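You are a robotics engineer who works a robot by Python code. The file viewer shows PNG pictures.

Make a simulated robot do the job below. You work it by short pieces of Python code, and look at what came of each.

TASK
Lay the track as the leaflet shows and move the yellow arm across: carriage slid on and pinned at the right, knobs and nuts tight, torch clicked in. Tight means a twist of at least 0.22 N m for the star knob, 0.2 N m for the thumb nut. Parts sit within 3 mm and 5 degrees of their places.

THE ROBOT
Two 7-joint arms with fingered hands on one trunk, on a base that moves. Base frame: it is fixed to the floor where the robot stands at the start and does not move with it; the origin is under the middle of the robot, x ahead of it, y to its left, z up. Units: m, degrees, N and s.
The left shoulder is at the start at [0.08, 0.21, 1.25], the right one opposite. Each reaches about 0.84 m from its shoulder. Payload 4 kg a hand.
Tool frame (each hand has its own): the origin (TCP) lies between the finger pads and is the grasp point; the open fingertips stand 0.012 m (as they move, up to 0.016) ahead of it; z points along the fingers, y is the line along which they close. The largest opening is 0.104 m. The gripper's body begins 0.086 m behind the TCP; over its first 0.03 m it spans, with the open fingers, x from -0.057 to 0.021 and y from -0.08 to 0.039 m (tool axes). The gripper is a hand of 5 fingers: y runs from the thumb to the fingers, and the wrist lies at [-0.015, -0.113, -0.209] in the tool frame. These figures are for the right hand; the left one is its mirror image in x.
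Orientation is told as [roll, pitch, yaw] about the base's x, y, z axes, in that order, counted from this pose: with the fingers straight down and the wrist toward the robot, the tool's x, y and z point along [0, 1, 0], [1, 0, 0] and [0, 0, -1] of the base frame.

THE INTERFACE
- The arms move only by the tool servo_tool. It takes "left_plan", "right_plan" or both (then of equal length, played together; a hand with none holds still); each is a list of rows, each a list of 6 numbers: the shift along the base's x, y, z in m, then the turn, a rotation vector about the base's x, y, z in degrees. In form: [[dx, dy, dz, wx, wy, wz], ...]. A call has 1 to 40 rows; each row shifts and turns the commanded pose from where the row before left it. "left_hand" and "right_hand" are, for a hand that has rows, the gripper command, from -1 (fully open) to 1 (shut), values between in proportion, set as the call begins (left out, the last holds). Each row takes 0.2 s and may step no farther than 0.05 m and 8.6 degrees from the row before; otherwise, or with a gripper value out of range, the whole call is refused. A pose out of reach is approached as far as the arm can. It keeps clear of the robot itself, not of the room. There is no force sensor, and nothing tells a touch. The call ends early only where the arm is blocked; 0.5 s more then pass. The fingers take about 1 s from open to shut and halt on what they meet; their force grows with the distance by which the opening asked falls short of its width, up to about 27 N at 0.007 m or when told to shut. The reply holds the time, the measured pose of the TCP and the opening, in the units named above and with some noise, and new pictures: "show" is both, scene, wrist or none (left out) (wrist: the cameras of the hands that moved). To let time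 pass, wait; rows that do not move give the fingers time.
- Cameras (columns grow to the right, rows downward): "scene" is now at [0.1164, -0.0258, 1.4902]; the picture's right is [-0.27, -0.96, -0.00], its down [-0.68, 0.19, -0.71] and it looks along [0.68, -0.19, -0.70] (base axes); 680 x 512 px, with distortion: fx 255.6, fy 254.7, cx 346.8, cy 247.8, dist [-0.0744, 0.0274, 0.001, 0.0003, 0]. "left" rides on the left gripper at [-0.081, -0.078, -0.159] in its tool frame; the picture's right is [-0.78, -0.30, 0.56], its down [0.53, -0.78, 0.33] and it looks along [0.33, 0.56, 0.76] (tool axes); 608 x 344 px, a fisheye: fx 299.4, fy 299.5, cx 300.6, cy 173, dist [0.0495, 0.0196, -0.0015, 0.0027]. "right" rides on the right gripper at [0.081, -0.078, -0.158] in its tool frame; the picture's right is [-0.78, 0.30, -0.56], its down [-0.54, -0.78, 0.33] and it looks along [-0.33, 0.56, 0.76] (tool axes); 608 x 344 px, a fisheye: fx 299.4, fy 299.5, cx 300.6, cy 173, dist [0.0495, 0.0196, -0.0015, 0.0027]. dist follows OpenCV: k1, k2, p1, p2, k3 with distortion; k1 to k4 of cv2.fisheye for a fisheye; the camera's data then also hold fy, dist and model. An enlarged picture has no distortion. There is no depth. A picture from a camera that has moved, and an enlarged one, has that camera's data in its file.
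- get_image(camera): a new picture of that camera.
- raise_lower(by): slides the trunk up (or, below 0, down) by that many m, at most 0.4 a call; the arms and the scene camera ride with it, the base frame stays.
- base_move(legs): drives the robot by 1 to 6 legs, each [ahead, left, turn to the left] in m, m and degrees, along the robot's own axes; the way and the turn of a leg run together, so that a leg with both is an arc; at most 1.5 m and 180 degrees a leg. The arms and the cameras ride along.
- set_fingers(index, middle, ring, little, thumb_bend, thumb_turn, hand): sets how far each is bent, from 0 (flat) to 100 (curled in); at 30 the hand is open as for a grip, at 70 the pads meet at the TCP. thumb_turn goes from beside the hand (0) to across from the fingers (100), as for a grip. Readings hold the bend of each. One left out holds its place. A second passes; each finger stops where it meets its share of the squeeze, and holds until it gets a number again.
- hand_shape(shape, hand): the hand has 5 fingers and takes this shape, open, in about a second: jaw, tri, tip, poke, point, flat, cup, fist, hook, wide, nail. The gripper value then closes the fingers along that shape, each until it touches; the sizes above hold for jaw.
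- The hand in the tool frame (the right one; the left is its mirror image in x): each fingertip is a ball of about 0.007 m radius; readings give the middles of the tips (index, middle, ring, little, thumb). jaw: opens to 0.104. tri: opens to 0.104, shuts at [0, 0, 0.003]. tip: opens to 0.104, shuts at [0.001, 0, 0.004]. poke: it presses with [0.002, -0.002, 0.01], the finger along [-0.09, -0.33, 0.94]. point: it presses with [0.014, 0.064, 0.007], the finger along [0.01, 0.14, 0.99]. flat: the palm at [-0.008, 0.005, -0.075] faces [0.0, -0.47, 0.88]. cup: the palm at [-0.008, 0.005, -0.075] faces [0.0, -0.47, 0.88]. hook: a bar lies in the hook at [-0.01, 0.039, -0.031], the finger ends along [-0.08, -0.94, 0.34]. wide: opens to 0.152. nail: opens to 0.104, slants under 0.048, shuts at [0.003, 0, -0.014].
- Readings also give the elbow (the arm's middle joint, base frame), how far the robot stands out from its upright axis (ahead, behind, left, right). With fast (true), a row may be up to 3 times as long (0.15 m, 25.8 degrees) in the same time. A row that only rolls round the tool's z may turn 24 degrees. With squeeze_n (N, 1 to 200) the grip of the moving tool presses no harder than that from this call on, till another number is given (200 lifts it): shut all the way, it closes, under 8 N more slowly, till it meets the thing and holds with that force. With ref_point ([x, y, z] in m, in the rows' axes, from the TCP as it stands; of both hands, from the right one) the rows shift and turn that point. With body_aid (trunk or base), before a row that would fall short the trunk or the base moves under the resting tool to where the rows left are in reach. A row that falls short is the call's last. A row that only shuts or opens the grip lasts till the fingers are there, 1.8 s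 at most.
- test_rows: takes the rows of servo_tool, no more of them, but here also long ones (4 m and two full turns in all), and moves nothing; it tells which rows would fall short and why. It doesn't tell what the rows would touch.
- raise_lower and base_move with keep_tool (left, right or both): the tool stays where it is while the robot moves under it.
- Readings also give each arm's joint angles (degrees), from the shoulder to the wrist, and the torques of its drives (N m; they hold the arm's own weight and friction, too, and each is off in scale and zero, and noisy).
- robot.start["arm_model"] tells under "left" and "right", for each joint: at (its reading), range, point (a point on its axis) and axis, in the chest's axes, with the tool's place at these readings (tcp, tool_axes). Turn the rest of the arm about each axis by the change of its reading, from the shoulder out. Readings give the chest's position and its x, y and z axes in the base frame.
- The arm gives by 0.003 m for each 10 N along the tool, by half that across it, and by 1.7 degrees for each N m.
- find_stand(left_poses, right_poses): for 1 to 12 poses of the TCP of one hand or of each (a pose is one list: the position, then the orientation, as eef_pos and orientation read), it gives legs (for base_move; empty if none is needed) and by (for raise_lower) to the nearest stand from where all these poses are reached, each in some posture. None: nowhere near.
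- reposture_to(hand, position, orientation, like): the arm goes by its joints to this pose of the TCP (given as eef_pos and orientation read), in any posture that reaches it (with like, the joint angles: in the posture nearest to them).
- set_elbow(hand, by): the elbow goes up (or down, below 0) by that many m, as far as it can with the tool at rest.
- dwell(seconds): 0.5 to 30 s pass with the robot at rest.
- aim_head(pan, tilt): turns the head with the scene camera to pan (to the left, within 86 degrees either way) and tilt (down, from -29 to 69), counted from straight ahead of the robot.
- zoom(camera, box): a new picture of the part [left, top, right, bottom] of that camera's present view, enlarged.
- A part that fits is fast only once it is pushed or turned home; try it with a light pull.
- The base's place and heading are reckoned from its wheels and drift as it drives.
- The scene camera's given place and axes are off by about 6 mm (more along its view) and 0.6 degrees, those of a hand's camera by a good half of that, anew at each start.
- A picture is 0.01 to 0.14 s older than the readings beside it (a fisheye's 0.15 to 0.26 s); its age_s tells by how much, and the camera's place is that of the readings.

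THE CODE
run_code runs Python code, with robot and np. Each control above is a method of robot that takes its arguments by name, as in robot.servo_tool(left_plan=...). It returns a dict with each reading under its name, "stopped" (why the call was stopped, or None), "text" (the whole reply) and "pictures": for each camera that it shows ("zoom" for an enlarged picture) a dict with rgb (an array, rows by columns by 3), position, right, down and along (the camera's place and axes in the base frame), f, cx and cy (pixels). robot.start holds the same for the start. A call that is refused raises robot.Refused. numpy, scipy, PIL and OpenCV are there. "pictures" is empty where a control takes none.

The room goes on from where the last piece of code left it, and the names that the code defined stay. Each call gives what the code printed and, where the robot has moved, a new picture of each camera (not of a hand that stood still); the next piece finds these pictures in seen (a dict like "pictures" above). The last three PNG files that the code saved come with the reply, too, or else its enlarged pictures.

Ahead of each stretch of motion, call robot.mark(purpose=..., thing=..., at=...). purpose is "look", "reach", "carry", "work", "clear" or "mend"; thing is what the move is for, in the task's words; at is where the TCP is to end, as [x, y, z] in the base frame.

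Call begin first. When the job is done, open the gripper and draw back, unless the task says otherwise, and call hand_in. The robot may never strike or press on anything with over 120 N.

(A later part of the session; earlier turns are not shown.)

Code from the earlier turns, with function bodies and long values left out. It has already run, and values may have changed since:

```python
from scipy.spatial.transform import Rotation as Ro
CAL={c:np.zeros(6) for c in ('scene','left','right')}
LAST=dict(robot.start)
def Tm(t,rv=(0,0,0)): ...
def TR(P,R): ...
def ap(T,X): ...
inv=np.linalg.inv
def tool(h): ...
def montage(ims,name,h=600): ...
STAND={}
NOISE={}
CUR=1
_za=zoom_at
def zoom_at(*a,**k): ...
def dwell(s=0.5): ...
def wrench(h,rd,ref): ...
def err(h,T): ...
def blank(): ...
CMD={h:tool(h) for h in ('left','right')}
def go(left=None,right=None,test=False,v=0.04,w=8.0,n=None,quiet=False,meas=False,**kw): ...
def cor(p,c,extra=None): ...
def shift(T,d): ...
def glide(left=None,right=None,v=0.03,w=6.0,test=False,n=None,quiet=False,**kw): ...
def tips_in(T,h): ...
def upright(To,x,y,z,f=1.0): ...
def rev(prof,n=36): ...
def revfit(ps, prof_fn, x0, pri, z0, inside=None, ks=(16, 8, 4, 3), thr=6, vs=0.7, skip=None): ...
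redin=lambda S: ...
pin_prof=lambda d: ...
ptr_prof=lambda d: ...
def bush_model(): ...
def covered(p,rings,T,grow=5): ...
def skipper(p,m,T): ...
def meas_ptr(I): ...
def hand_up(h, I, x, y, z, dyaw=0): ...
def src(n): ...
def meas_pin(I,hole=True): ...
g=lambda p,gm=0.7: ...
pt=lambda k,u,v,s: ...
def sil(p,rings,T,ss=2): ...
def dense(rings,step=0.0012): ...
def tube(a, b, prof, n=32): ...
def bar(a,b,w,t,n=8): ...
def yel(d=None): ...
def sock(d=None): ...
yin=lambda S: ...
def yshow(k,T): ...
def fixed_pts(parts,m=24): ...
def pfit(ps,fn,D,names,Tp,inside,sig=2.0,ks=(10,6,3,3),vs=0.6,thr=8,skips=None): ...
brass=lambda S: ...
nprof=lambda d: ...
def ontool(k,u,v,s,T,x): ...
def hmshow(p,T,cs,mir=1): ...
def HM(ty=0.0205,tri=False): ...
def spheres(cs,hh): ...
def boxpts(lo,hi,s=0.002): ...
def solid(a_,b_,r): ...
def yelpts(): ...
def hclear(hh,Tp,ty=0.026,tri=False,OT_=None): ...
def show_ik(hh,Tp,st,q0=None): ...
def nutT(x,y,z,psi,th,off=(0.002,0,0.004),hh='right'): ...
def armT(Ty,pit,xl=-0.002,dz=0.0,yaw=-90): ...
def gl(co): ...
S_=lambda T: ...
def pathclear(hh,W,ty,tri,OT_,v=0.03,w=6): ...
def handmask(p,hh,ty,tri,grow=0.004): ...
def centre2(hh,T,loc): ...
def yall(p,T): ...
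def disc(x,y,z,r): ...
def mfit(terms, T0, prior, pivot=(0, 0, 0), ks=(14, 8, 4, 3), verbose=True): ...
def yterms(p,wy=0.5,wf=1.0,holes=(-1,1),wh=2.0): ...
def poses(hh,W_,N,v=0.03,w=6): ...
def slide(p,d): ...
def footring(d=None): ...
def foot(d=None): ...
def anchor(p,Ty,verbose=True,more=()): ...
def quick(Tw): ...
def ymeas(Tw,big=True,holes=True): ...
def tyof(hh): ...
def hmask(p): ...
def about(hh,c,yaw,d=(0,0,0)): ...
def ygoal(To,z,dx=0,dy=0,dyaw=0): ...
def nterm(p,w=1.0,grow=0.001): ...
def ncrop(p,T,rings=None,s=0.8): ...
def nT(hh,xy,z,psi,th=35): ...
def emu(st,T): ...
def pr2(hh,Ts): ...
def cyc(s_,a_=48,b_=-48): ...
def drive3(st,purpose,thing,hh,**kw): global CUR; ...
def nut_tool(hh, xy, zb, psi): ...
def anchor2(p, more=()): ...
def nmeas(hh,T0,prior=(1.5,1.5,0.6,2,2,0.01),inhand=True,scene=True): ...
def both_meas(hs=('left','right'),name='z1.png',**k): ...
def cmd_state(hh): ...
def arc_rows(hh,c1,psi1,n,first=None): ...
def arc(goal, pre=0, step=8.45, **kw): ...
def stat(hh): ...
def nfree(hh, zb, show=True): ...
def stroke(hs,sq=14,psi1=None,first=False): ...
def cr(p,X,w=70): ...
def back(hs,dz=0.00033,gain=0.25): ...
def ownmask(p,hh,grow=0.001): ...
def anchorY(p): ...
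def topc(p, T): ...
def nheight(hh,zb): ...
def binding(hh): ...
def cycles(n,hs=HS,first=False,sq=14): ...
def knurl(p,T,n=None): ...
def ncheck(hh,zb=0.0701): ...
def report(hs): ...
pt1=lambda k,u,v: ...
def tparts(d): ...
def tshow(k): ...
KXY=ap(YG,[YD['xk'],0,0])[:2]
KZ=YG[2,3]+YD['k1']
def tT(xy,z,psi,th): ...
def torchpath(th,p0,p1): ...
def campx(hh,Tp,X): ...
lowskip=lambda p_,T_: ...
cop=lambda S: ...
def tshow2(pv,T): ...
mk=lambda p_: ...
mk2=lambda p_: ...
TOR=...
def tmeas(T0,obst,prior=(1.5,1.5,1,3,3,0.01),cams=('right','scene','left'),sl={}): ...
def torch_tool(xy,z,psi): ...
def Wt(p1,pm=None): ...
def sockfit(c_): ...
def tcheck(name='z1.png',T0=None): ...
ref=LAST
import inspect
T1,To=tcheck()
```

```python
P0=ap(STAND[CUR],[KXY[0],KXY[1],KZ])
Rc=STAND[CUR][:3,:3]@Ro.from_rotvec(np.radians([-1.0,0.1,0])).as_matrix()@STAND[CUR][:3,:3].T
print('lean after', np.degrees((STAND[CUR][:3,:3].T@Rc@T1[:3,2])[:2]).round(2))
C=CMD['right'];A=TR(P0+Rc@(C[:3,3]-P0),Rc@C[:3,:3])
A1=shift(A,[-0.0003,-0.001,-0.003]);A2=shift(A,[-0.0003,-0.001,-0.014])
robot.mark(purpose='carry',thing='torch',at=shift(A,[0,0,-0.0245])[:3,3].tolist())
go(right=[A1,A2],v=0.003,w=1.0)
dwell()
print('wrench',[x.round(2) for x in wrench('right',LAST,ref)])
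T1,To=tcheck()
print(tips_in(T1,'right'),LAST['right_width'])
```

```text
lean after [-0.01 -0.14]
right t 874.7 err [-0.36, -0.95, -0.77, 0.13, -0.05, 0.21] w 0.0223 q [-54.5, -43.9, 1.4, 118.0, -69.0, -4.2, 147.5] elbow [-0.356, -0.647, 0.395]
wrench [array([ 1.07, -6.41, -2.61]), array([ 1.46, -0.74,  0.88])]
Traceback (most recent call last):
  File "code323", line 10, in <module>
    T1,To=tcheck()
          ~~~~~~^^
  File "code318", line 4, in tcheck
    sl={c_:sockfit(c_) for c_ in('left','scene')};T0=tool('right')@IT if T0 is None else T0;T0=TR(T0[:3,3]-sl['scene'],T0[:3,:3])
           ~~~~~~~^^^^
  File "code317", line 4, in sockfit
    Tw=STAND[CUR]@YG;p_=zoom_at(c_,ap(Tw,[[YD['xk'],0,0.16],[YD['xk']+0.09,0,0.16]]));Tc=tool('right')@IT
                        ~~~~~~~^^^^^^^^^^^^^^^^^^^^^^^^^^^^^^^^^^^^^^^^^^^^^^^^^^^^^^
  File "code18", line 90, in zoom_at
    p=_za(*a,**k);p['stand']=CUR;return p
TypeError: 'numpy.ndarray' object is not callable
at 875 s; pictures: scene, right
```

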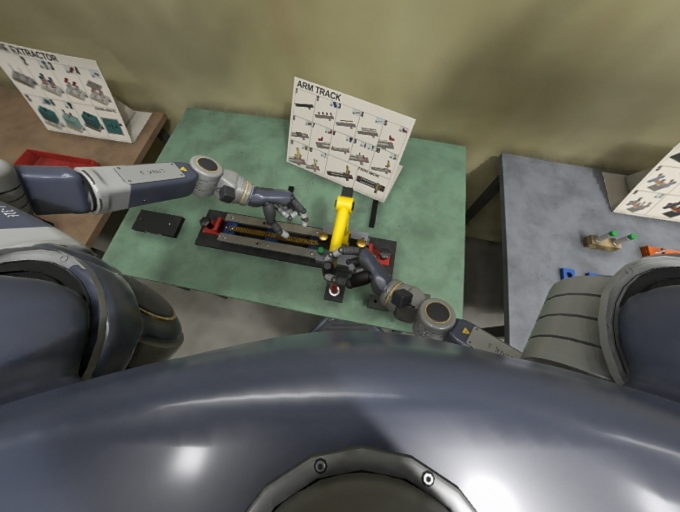

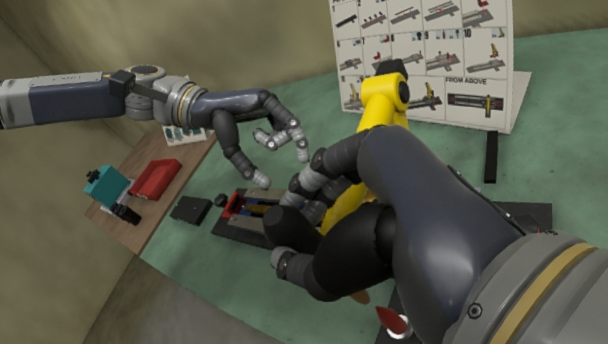

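```python
print(type(_za))
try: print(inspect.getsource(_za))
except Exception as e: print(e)
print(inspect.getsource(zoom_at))
import types
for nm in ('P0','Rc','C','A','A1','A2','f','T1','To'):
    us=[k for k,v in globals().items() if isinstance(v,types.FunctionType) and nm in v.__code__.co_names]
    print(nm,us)
blank()
```

```text
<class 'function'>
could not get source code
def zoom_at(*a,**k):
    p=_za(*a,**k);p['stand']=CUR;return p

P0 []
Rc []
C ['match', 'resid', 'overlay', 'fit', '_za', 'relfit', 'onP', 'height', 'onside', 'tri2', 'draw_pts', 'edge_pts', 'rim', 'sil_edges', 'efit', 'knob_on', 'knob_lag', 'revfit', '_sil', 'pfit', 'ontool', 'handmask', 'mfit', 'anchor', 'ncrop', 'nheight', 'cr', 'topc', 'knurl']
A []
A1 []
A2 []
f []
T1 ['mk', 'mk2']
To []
at 875 s; pictures: z0.png
```

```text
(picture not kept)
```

```python
import gc
c=[o for o in gc.get_objects() if (isinstance(o,type) or isinstance(o,types.FunctionType)) and getattr(o,'__name__','')=='C']
print(c)
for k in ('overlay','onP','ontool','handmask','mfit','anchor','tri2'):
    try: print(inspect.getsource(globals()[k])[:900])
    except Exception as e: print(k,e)
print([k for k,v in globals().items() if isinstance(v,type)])
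blank()
```

```text
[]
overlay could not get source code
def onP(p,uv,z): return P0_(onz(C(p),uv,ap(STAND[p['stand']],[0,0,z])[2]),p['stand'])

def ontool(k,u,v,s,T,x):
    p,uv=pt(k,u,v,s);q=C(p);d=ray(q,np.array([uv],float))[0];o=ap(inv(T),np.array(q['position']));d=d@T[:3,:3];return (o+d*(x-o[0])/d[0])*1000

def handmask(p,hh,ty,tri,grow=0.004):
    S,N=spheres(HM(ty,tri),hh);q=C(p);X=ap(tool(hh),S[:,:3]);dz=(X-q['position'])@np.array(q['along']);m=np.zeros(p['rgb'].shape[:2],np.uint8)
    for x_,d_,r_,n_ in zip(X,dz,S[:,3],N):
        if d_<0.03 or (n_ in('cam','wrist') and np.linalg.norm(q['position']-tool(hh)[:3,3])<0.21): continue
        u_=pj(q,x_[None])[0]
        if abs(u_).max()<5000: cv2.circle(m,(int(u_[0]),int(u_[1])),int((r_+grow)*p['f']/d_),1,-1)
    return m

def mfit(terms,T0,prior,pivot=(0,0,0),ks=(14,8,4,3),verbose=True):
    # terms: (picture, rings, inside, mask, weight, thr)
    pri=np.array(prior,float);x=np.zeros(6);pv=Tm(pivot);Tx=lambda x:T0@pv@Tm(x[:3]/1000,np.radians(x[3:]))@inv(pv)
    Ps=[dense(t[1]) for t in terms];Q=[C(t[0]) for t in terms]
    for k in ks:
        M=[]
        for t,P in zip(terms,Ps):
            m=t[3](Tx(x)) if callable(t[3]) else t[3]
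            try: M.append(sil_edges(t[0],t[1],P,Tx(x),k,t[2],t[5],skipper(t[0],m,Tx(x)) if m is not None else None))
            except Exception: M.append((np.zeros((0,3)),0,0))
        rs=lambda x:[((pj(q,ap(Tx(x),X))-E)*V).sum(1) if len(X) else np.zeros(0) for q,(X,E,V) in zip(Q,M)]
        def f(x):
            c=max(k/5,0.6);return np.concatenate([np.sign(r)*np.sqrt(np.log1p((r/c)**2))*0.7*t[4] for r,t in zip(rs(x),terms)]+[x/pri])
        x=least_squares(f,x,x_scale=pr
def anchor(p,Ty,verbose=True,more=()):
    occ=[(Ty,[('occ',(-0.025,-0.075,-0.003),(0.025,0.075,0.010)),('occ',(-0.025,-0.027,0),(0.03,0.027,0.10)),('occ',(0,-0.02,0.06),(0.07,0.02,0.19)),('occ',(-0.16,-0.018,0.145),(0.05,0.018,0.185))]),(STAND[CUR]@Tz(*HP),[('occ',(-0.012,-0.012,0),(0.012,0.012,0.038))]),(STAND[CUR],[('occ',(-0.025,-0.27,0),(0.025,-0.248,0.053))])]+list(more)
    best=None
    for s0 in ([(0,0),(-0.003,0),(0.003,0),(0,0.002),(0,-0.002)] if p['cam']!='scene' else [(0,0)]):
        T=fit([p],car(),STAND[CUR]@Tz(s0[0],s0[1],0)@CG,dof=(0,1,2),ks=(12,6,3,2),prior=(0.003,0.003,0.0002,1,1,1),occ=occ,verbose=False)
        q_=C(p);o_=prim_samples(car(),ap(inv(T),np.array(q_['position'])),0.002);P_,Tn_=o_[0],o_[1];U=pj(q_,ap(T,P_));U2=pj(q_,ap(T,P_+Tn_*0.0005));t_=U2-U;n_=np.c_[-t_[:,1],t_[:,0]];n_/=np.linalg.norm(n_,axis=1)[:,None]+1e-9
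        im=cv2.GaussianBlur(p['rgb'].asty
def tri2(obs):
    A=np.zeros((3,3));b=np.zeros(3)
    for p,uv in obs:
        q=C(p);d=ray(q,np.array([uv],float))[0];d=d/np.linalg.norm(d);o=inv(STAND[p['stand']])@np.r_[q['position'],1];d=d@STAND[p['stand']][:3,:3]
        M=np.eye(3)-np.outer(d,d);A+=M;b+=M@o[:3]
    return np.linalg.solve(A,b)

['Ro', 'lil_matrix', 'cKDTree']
at 875 s; pictures: z0.png
```

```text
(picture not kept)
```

```python
import linecache,re
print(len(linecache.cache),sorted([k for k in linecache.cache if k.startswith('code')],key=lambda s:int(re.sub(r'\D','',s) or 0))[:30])
for k,v in list(linecache.cache.items()):
    if len(v)==4:
        tx=''.join(v[2])
        if k.startswith('code') and re.search(r'(def C\(|\bC\s*=\s*lambda)',tx):
            i=re.search(r'(def C\(|\bC\s*=\s*lambda)',tx).start();print('-----',k);print(tx[max(0,i-600):i+900])
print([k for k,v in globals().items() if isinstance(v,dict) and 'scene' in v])
blank()
```

```text
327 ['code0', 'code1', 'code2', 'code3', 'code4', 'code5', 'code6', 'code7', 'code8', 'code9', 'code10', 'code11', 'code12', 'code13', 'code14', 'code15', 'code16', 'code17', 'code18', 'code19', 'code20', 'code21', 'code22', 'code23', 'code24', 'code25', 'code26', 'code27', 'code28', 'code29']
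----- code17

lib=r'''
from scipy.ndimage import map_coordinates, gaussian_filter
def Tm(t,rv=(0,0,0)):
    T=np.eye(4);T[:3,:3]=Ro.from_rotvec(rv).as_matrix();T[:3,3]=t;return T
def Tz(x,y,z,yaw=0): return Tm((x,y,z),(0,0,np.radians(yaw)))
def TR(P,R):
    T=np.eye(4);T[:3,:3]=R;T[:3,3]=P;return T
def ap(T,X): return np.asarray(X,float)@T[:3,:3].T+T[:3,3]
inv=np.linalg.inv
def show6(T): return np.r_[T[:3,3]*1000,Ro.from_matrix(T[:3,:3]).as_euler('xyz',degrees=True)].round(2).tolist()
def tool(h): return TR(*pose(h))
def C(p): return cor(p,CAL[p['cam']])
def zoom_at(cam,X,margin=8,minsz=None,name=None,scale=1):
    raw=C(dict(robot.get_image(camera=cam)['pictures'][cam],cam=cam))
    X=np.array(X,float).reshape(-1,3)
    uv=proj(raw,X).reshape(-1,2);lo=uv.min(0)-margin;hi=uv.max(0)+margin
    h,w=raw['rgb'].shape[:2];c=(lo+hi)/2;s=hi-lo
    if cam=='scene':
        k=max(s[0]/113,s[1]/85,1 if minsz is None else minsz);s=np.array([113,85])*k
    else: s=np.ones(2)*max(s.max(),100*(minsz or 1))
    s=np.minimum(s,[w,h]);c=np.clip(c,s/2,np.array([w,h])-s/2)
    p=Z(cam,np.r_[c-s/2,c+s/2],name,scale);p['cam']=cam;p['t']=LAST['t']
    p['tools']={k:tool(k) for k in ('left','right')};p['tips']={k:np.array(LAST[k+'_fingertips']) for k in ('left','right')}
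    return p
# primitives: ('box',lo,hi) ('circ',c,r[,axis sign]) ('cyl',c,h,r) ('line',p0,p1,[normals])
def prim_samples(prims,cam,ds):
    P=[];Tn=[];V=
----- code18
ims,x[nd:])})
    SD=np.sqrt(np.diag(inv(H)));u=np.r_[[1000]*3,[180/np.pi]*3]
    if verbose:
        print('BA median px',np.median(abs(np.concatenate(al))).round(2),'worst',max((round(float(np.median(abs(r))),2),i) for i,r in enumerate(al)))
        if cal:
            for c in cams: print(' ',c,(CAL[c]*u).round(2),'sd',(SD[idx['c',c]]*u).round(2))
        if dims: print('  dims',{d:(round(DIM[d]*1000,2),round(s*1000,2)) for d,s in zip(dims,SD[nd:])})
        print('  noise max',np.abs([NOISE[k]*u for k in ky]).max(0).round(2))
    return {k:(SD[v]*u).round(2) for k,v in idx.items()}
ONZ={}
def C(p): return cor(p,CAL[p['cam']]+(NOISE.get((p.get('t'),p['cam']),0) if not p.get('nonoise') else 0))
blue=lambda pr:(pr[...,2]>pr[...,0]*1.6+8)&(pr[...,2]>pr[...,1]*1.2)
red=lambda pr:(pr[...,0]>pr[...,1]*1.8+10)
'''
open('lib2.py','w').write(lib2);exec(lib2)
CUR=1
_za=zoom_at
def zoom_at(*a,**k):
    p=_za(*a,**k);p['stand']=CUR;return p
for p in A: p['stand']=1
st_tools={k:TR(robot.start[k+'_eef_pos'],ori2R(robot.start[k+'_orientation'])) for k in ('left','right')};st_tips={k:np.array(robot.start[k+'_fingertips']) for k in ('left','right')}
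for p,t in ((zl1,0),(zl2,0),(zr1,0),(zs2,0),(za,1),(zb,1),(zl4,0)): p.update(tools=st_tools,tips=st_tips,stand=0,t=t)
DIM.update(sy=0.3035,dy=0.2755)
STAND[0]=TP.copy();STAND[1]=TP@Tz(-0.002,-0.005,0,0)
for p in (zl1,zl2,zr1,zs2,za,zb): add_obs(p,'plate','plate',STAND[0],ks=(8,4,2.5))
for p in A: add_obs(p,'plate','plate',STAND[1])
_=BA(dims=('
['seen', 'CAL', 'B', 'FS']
at 875 s; pictures: z0.png
```

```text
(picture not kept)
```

```python
def C(p): return cor(p,CAL[p['cam']]+(NOISE.get((p.get('t'),p['cam']),0) if not p.get('nonoise') else 0))
T1,To=tcheck()
print(tips_in(T1,'right'),LAST['right_width'])
```

```text
socket left [-1.11  1.35  0.48]
socket scene [1.14 2.7  0.05]
mfit [(36, 1.1), (37, 1.6), (1, 3.5), (42, 0.8), (59, 0.4), (69, 0.5), (51, 0.5)] moved [ 1.36  1.17 -0.24  1.54  0.47  0.  ]
shoulder off [ 0.1  0.8 10.4] tip off [   0.4    2.3 -107.2] lean [-0.17 -0.7 ]
[[ 11.9  12.3  30.1]
 [ 14.8   5.7  13.4]
 [-18.6 -11.4  23.9]] 0.0223
at 875 s; pictures: z1.png
```

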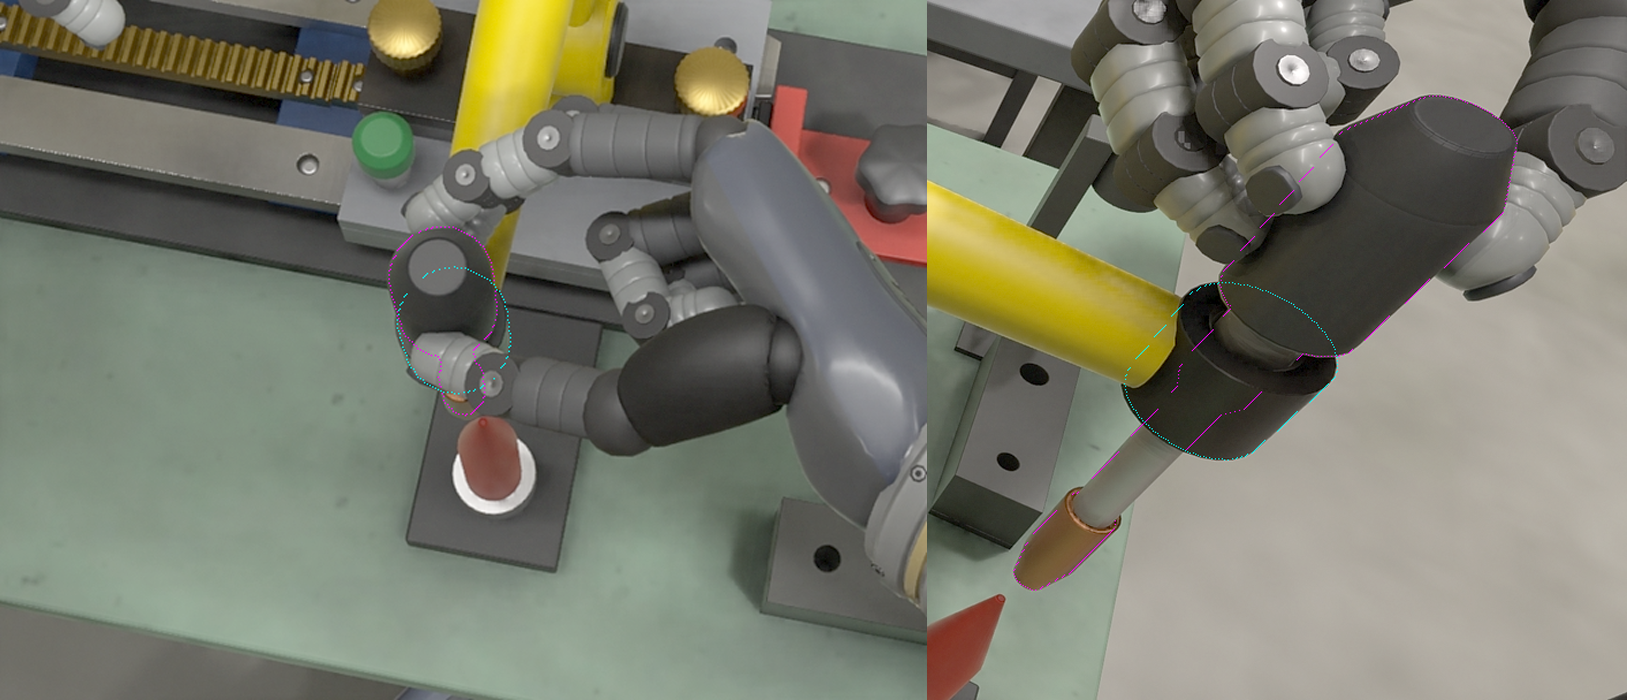

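```python
ref2=dict(LAST)
robot.mark(purpose='work',thing='torch',at=shift(CMD['right'],[0,0,-0.0125])[:3,3].tolist())
go(right=shift(CMD['right'],[0,-0.0003,-0.0095]),v=0.002,w=1.0)
dwell()
print('wrench',[x.round(2) for x in wrench('right',LAST,ref2)])
T1,To=tcheck()
print(tips_in(T1,'right'),LAST['right_width'])
```

```text
right t 876.6 err [-0.02, 0.21, 0.93, 0.09, 0.25, 0.31] w 0.0211 q [-49.9, -43.4, 0.0, 116.2, -59.8, -0.8, 136.7] elbow [-0.37, -0.639, 0.395]
wrench [array([4.21, 2.87, 4.24]), array([-1.07,  0.6 ,  0.49])]
socket left [-0.68  1.21  0.35]
socket scene [0.72 2.41 0.06]
mfit [(34, 0.9), (38, 1.1), (1, 1.5), (46, 0.7), (42, 0.2), (65, 0.6), (51, 0.5)] moved [ 1.17  0.18 -0.9   0.33  0.7   0.  ]
shoulder off [0.2 0.6 1.7] tip off [  -1.5   -0.2 -115.9] lean [0.79 0.38]
[[ 12.   13.2  31.1]
 [ 15.2   5.8  13.9]
 [-18.4 -10.4  24.3]] 0.0211
at 877 s; pictures: scene, right, z1.png
```

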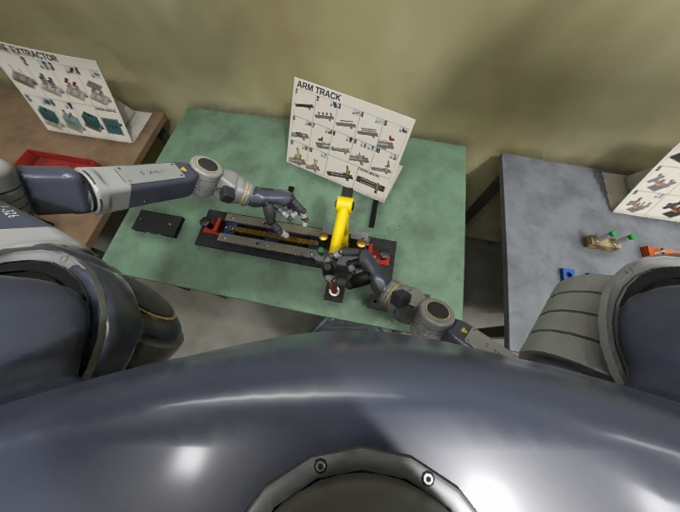

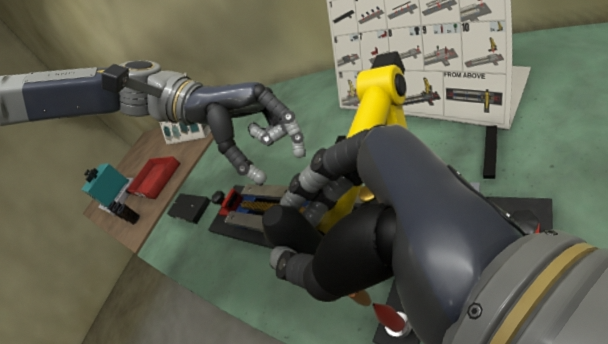

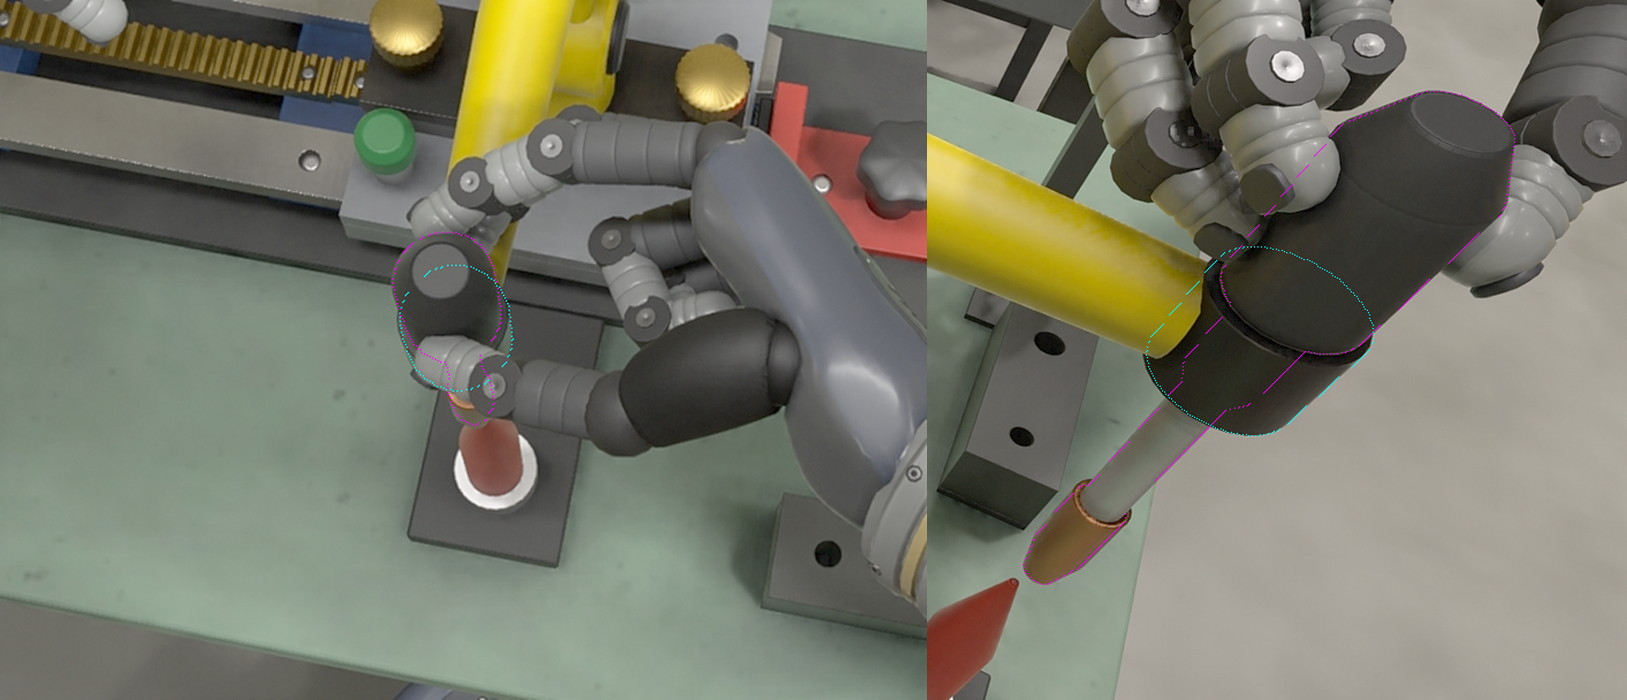

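```python
def zz(name='z2.png'):
    p_=zoom_at('left',ap(STAND[CUR],[[KXY[0],KXY[1],KZ+0.012],[KXY[0],KXY[1],KZ-0.02]]),minsz=0.6)
    return g(p_,0.6)
zb0=zz()
go(right=shift(CMD['right'],[0,0,-0.003]),v=0.001,w=1.0)
dwell()
print('wrench',[x.round(2) for x in wrench('right',LAST,ref2)])
T1,To=tcheck()
print(tips_in(T1,'right'),LAST['right_width'])
zb1=zz();print(type(zb1))
```

```text
right t 878.2 err [1.35, -0.69, 3.03, 0.29, 0.27, 0.31] w 0.021 q [-48.8, -43.4, -0.2, 115.8, -60.0, 0.3, 136.5] elbow [-0.372, -0.634, 0.397]
wrench [array([ 5.39,  1.92, 10.07]), array([-1.74,  1.07,  0.96])]
socket left [-1.07  1.01  0.22]
socket scene [1.09 2.07 0.06]
mfit [(34, 2.0), (32, 1.5), (2, 2.5), (46, 0.5), (36, 0.4), (64, 0.5), (59, 0.5)] moved [ 0.24  0.37 -0.85  1.25  0.    0.  ]
shoulder off [0.7 1.  1. ] tip off [   1.     1.9 -116.6] lean [-0.17 -0.42]
[[ 13.   13.1  30.7]
 [ 16.1   5.4  13.6]
 [-17.5 -10.5  24.6]] 0.021
<class 'numpy.ndarray'>
at 879 s; pictures: scene, z1.png
```

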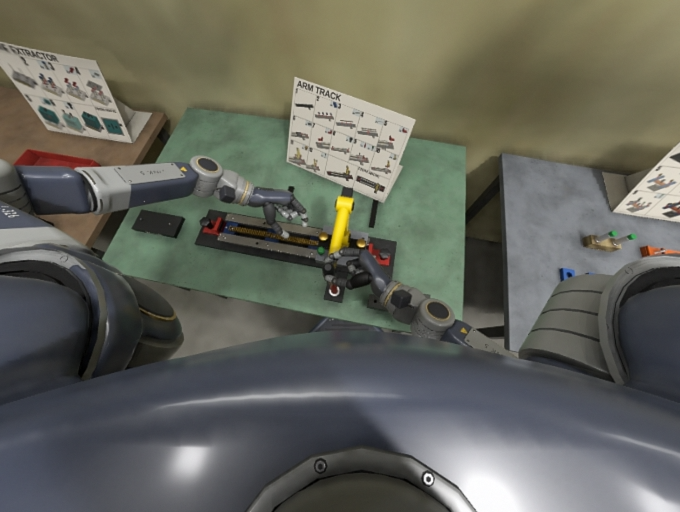

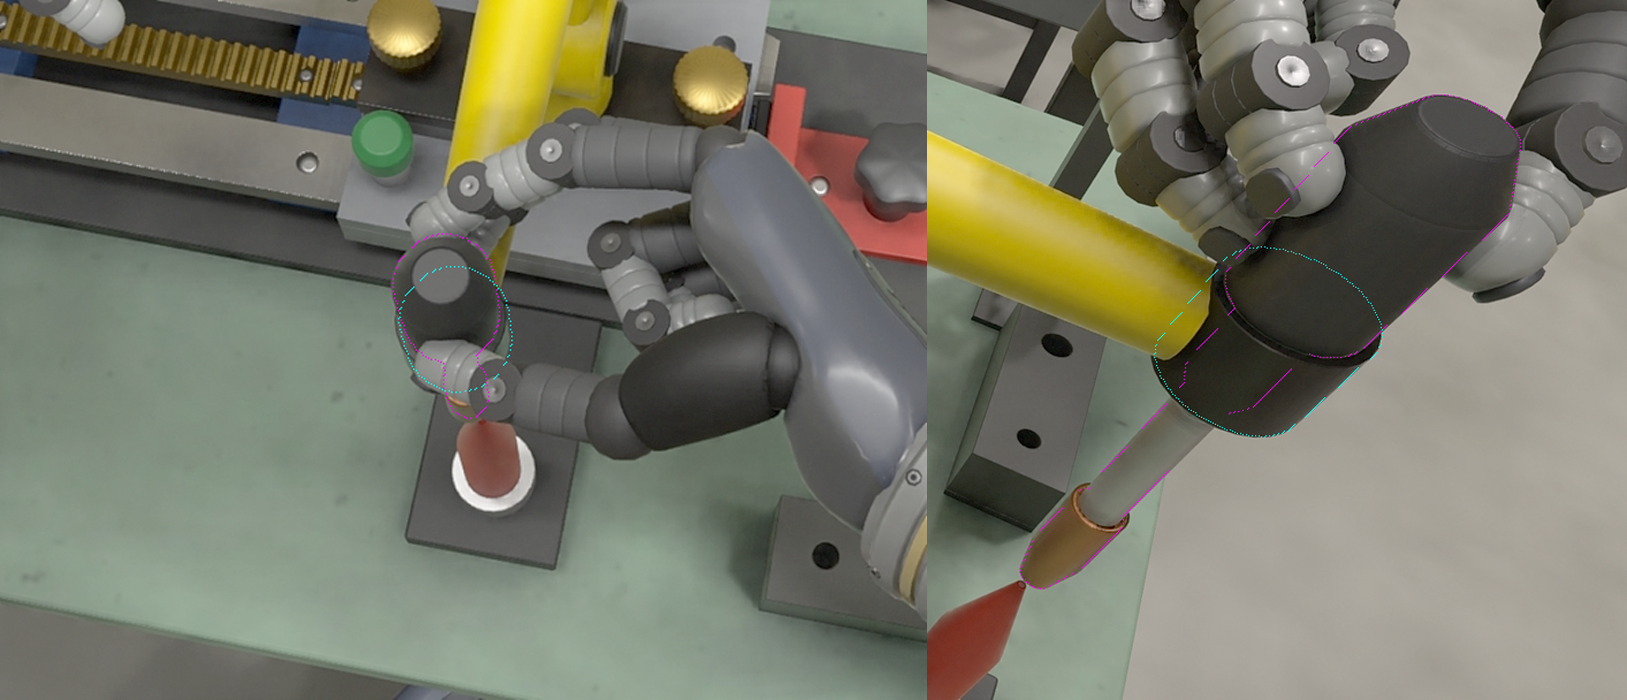

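```python
zb2=zz()
montage([zb0,zb2],'z2.png',750)
```

```text
at 879 s; pictures: z2.png
```

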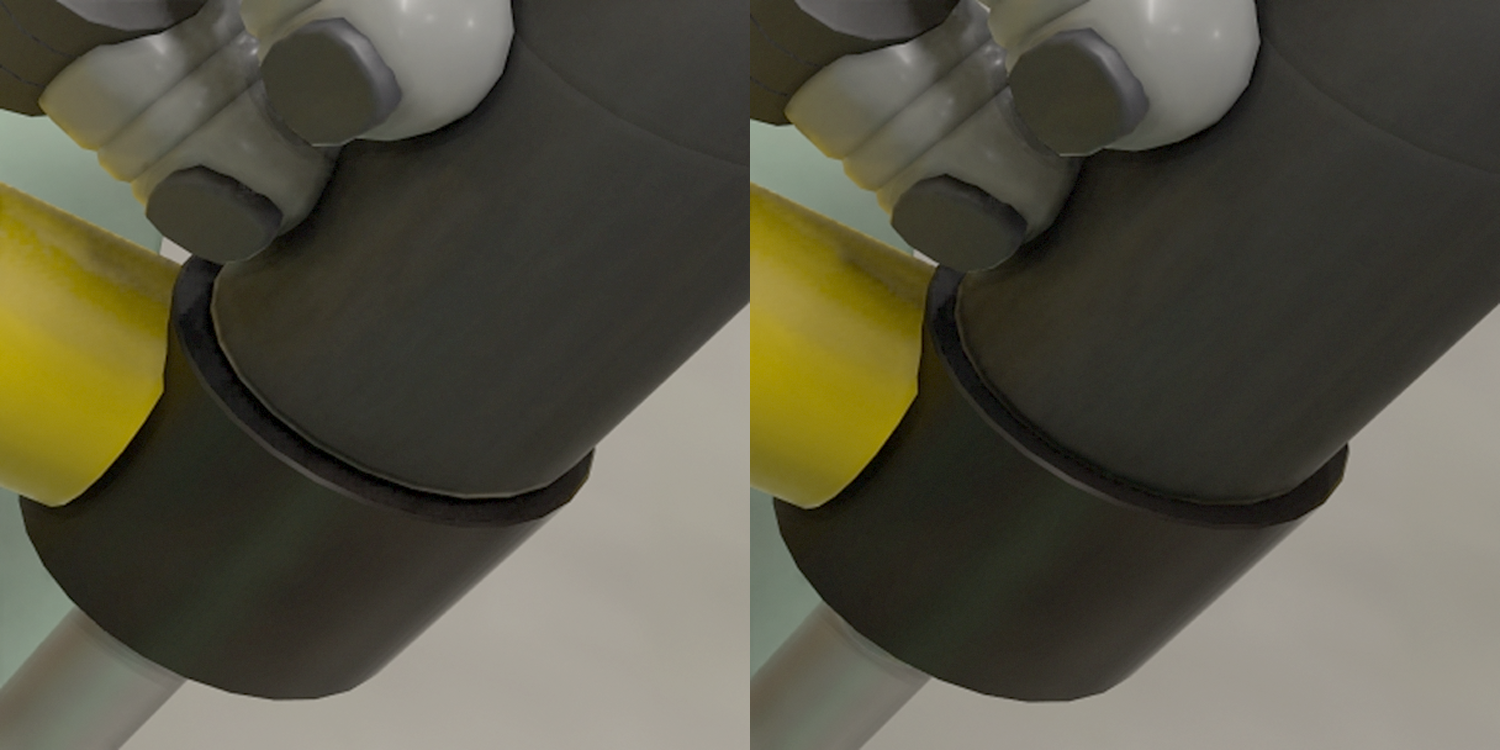

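```python
go(right=shift(CMD['right'],[0.0005,0,-0.0015]),v=0.001,w=1.0)
dwell()
print('wrench',[x.round(2) for x in wrench('right',LAST,ref2)])
sockfit('left');zb3=zz()
e=err('right',CMD['right']);print(e)
zp=(inv(STAND[CUR])@tool('right'))[2,3]
go(right=shift(CMD['right'],[0,0,e[2]/1000+0.002]),v=0.002,w=1.0)
dwell()
print('wrench',[x.round(2) for x in wrench('right',LAST,ref2)],'rise',((inv(STAND[CUR])@tool('right'))[2,3]-zp)*1000)
sockfit('left');zb4=zz()
montage([zb3,zb4],'z2.png',750)
```

```text
right t 879.3 err [1.04, -0.63, 4.13, 0.4, 0.19, 0.51] w 0.0211 q [-48.8, -43.2, 0.0, 115.6, -59.9, 0.5, 136.5] elbow [-0.375, -0.637, 0.393]
wrench [array([ 0.55, -0.31,  8.84]), array([-0.13, -0.13, -0.22])]
socket left [-0.88  0.94  0.19]
[ 1.13 -0.6   4.03  0.4   0.19  0.51]
right t 881.1 err [-0.42, 0.24, -1.1, -0.14, 0.42, 0.31] w 0.021 q [-51.1, -43.5, 0.5, 116.4, -59.3, -1.5, 136.7] elbow [-0.365, -0.637, 0.393]
wrench [array([ 1.81, -0.02,  1.34]), array([-1.7 ,  1.05,  0.71])] rise 1.200059338452908
socket left [-1.92  1.76  0.16]
at 882 s; pictures: scene, z2.png
```

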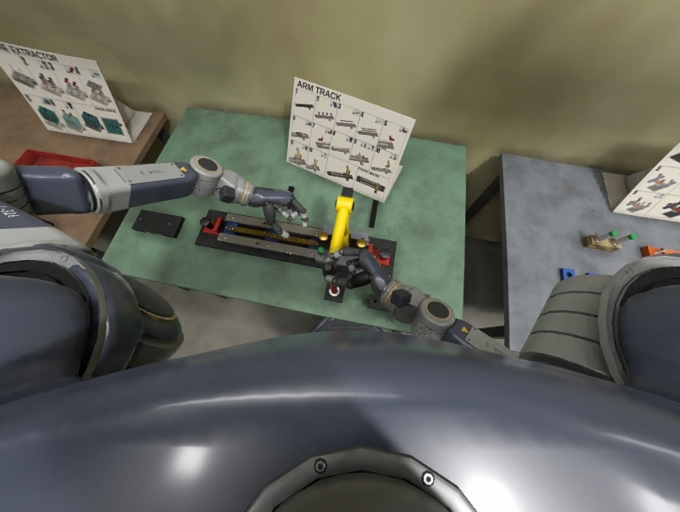

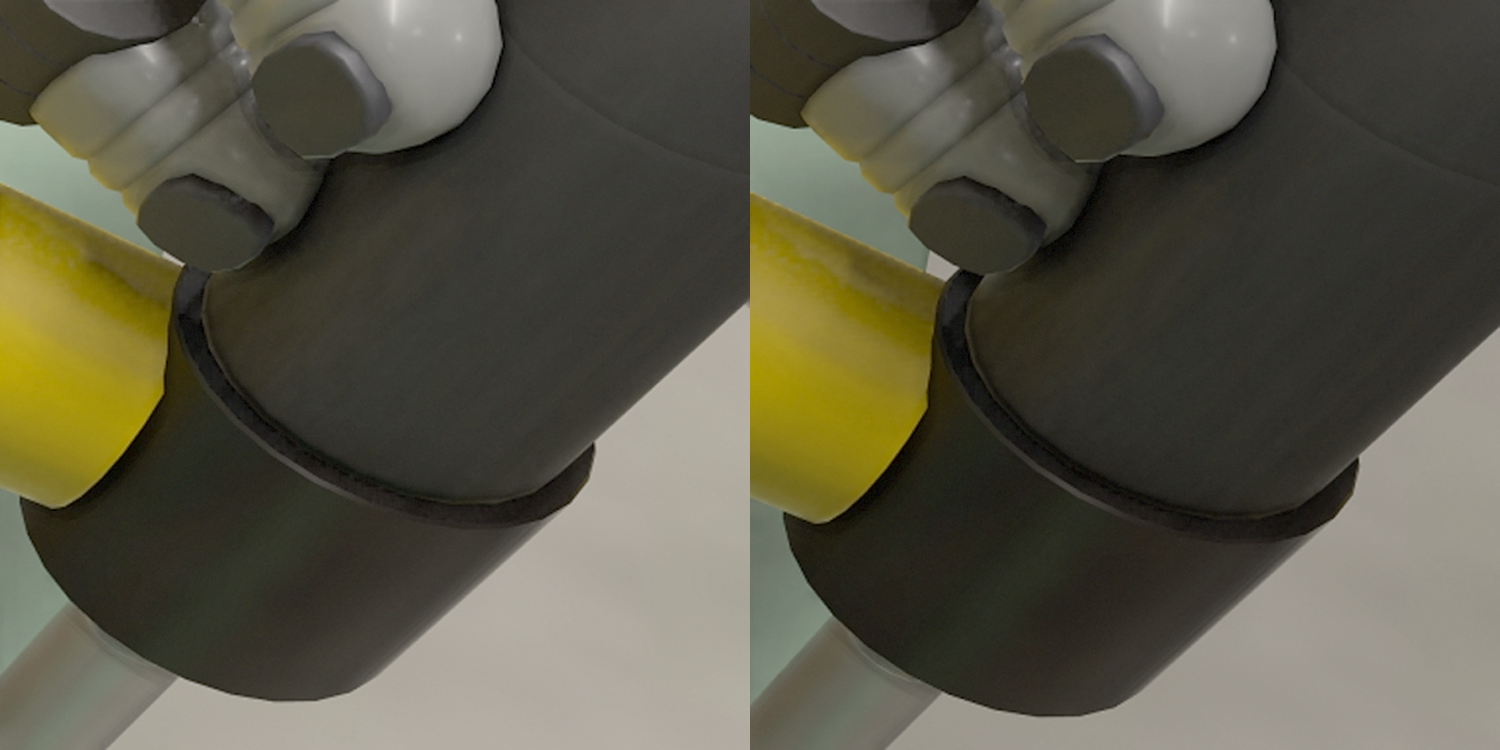

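```python
go(right=shift(CMD['right'],[0,0,0.0016]),v=0.001,w=1.0)
dwell()
print(err('right',CMD['right']))
print('wrench',[x.round(2) for x in wrench('right',LAST,ref2)],'rise',((inv(STAND[CUR])@tool('right'))[2,3]-zp)*1000)
sockfit('left');zb5=zz()
montage([zb4,zb5],'z2.png',750)
```

```text
right t 882.0 err [-0.0, -0.99, -1.5, -0.14, 0.42, 0.21] w 0.021 q [-51.0, -43.4, 0.3, 116.5, -59.3, -1.8, 136.7] elbow [-0.365, -0.637, 0.393]
[-0.06 -1.11 -1.3  -0.15  0.51  0.21]
wrench [array([9.54, 4.05, 0.2 ]), array([-3.33,  2.45,  2.35])] rise 2.3000590896835593
socket left [-1.79  1.9   0.29]
at 883 s; pictures: scene, z2.png
```

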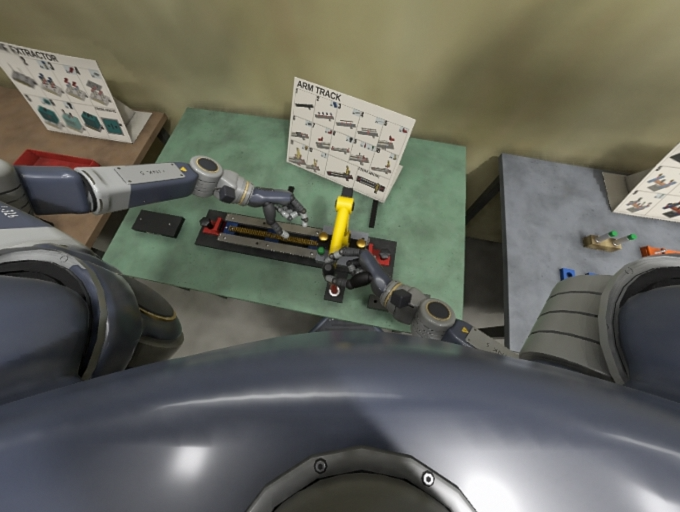

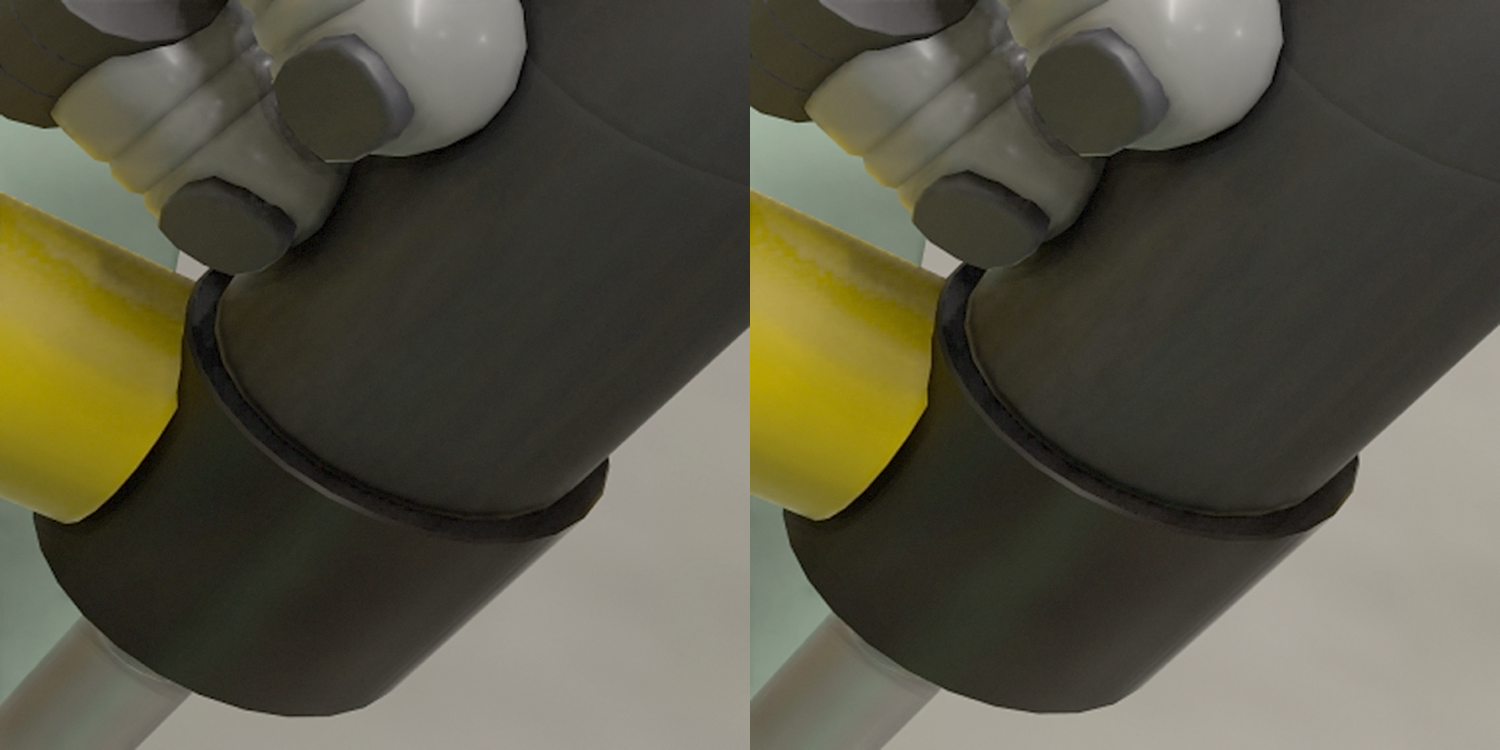

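```python
go(right=shift(CMD['right'],[-0.0005,0,0.002]),v=0.001,w=1.0)
dwell()
print(err('right',CMD['right']))
print('wrench',[x.round(2) for x in wrench('right',LAST,ref2)],'rise',((inv(STAND[CUR])@tool('right'))[2,3]-zp)*1000)
sockfit('left');zb6=zz()
montage([zb5,zb6],'z2.png',750)
```

```text
right t 883.9 err [0.33, 0.12, 0.1, -0.09, 0.12, 0.21] w 0.0211 q [-51.1, -43.7, 0.1, 117.2, -59.3, -2.2, 136.4] elbow [-0.365, -0.642, 0.397]
[ 0.46 -0.26 -0.4  -0.09  0.12  0.21]
wrench [array([6.84, 2.38, 5.44]), array([-2.7 ,  1.85,  1.74])] rise 5.200050689938562
socket left [-2.15  2.    0.04]
at 885 s; pictures: scene, right, z2.png
```

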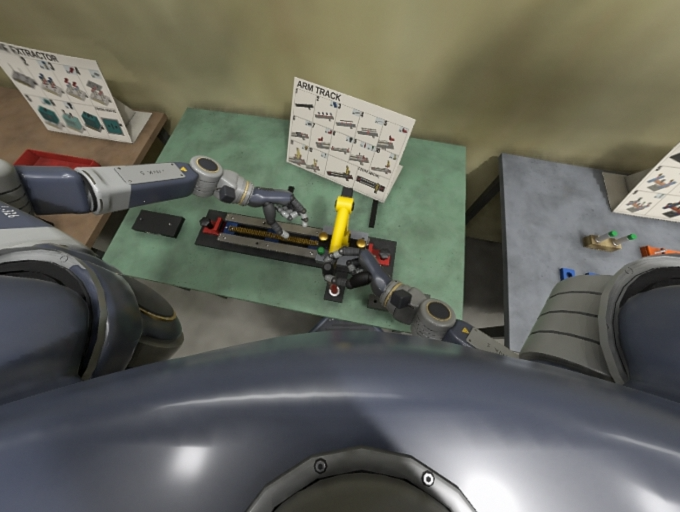

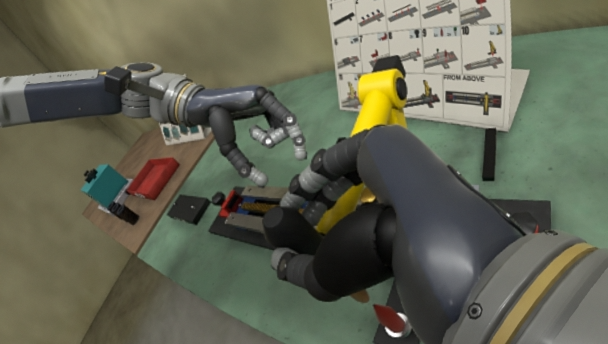

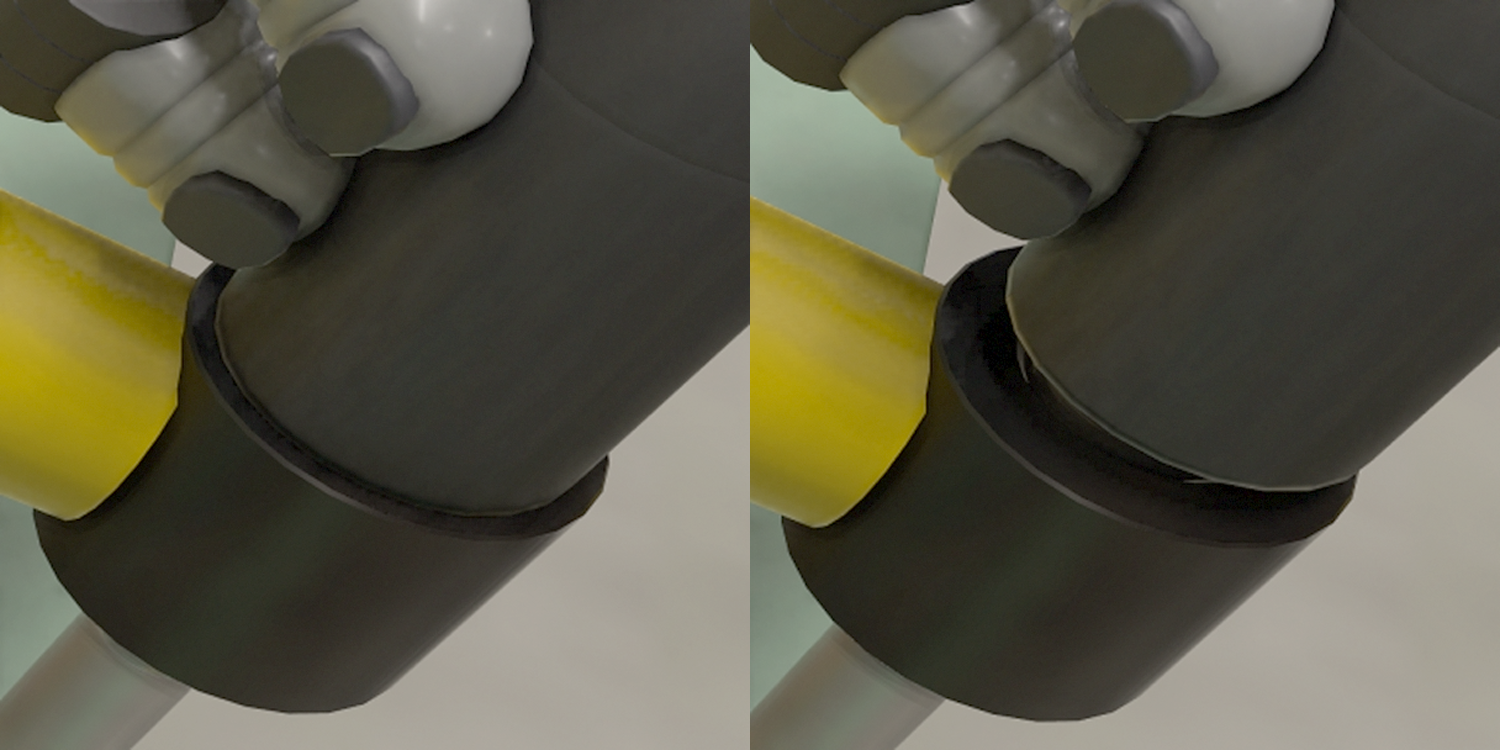

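```python
robot.mark(purpose='work',thing='torch',at=shift(CMD['right'],[0.0007,-0.0003,0.023])[:3,3].tolist())
go(right=shift(CMD['right'],[0.0007,-0.0003,0.023]),v=0.005,w=1.0)
dwell()
ref3=dict(LAST)
print(err('right',CMD['right']))
T1,To=tcheck()
print(tips_in(T1,'right'),LAST['right_width'])
```

```text
right t 886.3 err [-0.1, -0.65, 0.0, -0.09, 0.12, 0.21] w 0.0207 q [-61.9, -45.0, 3.7, 122.0, -59.5, -10.5, 141.1] elbow [-0.329, -0.663, 0.402]
[-0.1  -0.65 -0.3  -0.09  0.12  0.21]
socket left [-2.23  2.01  0.21]
socket scene [0.36 2.65 0.06]
mfit [(38, 0.4), (31, 0.4), (39, 0.1), (64, 0.6), (63, 0.5), (38, 0.1)] moved [-0.5   0.65 -1.83  2.73  0.89 -0.  ]
shoulder off [ 0.1  1.1 27.9] tip off [  0.2   4.7 -89.7] lean [-0.06 -1.73]
[[ 12.3  12.4  31. ]
 [ 15.8   5.5  16.2]
 [-16.1  -9.9  24.7]] 0.0207
at 887 s; pictures: scene, right, z1.png
```

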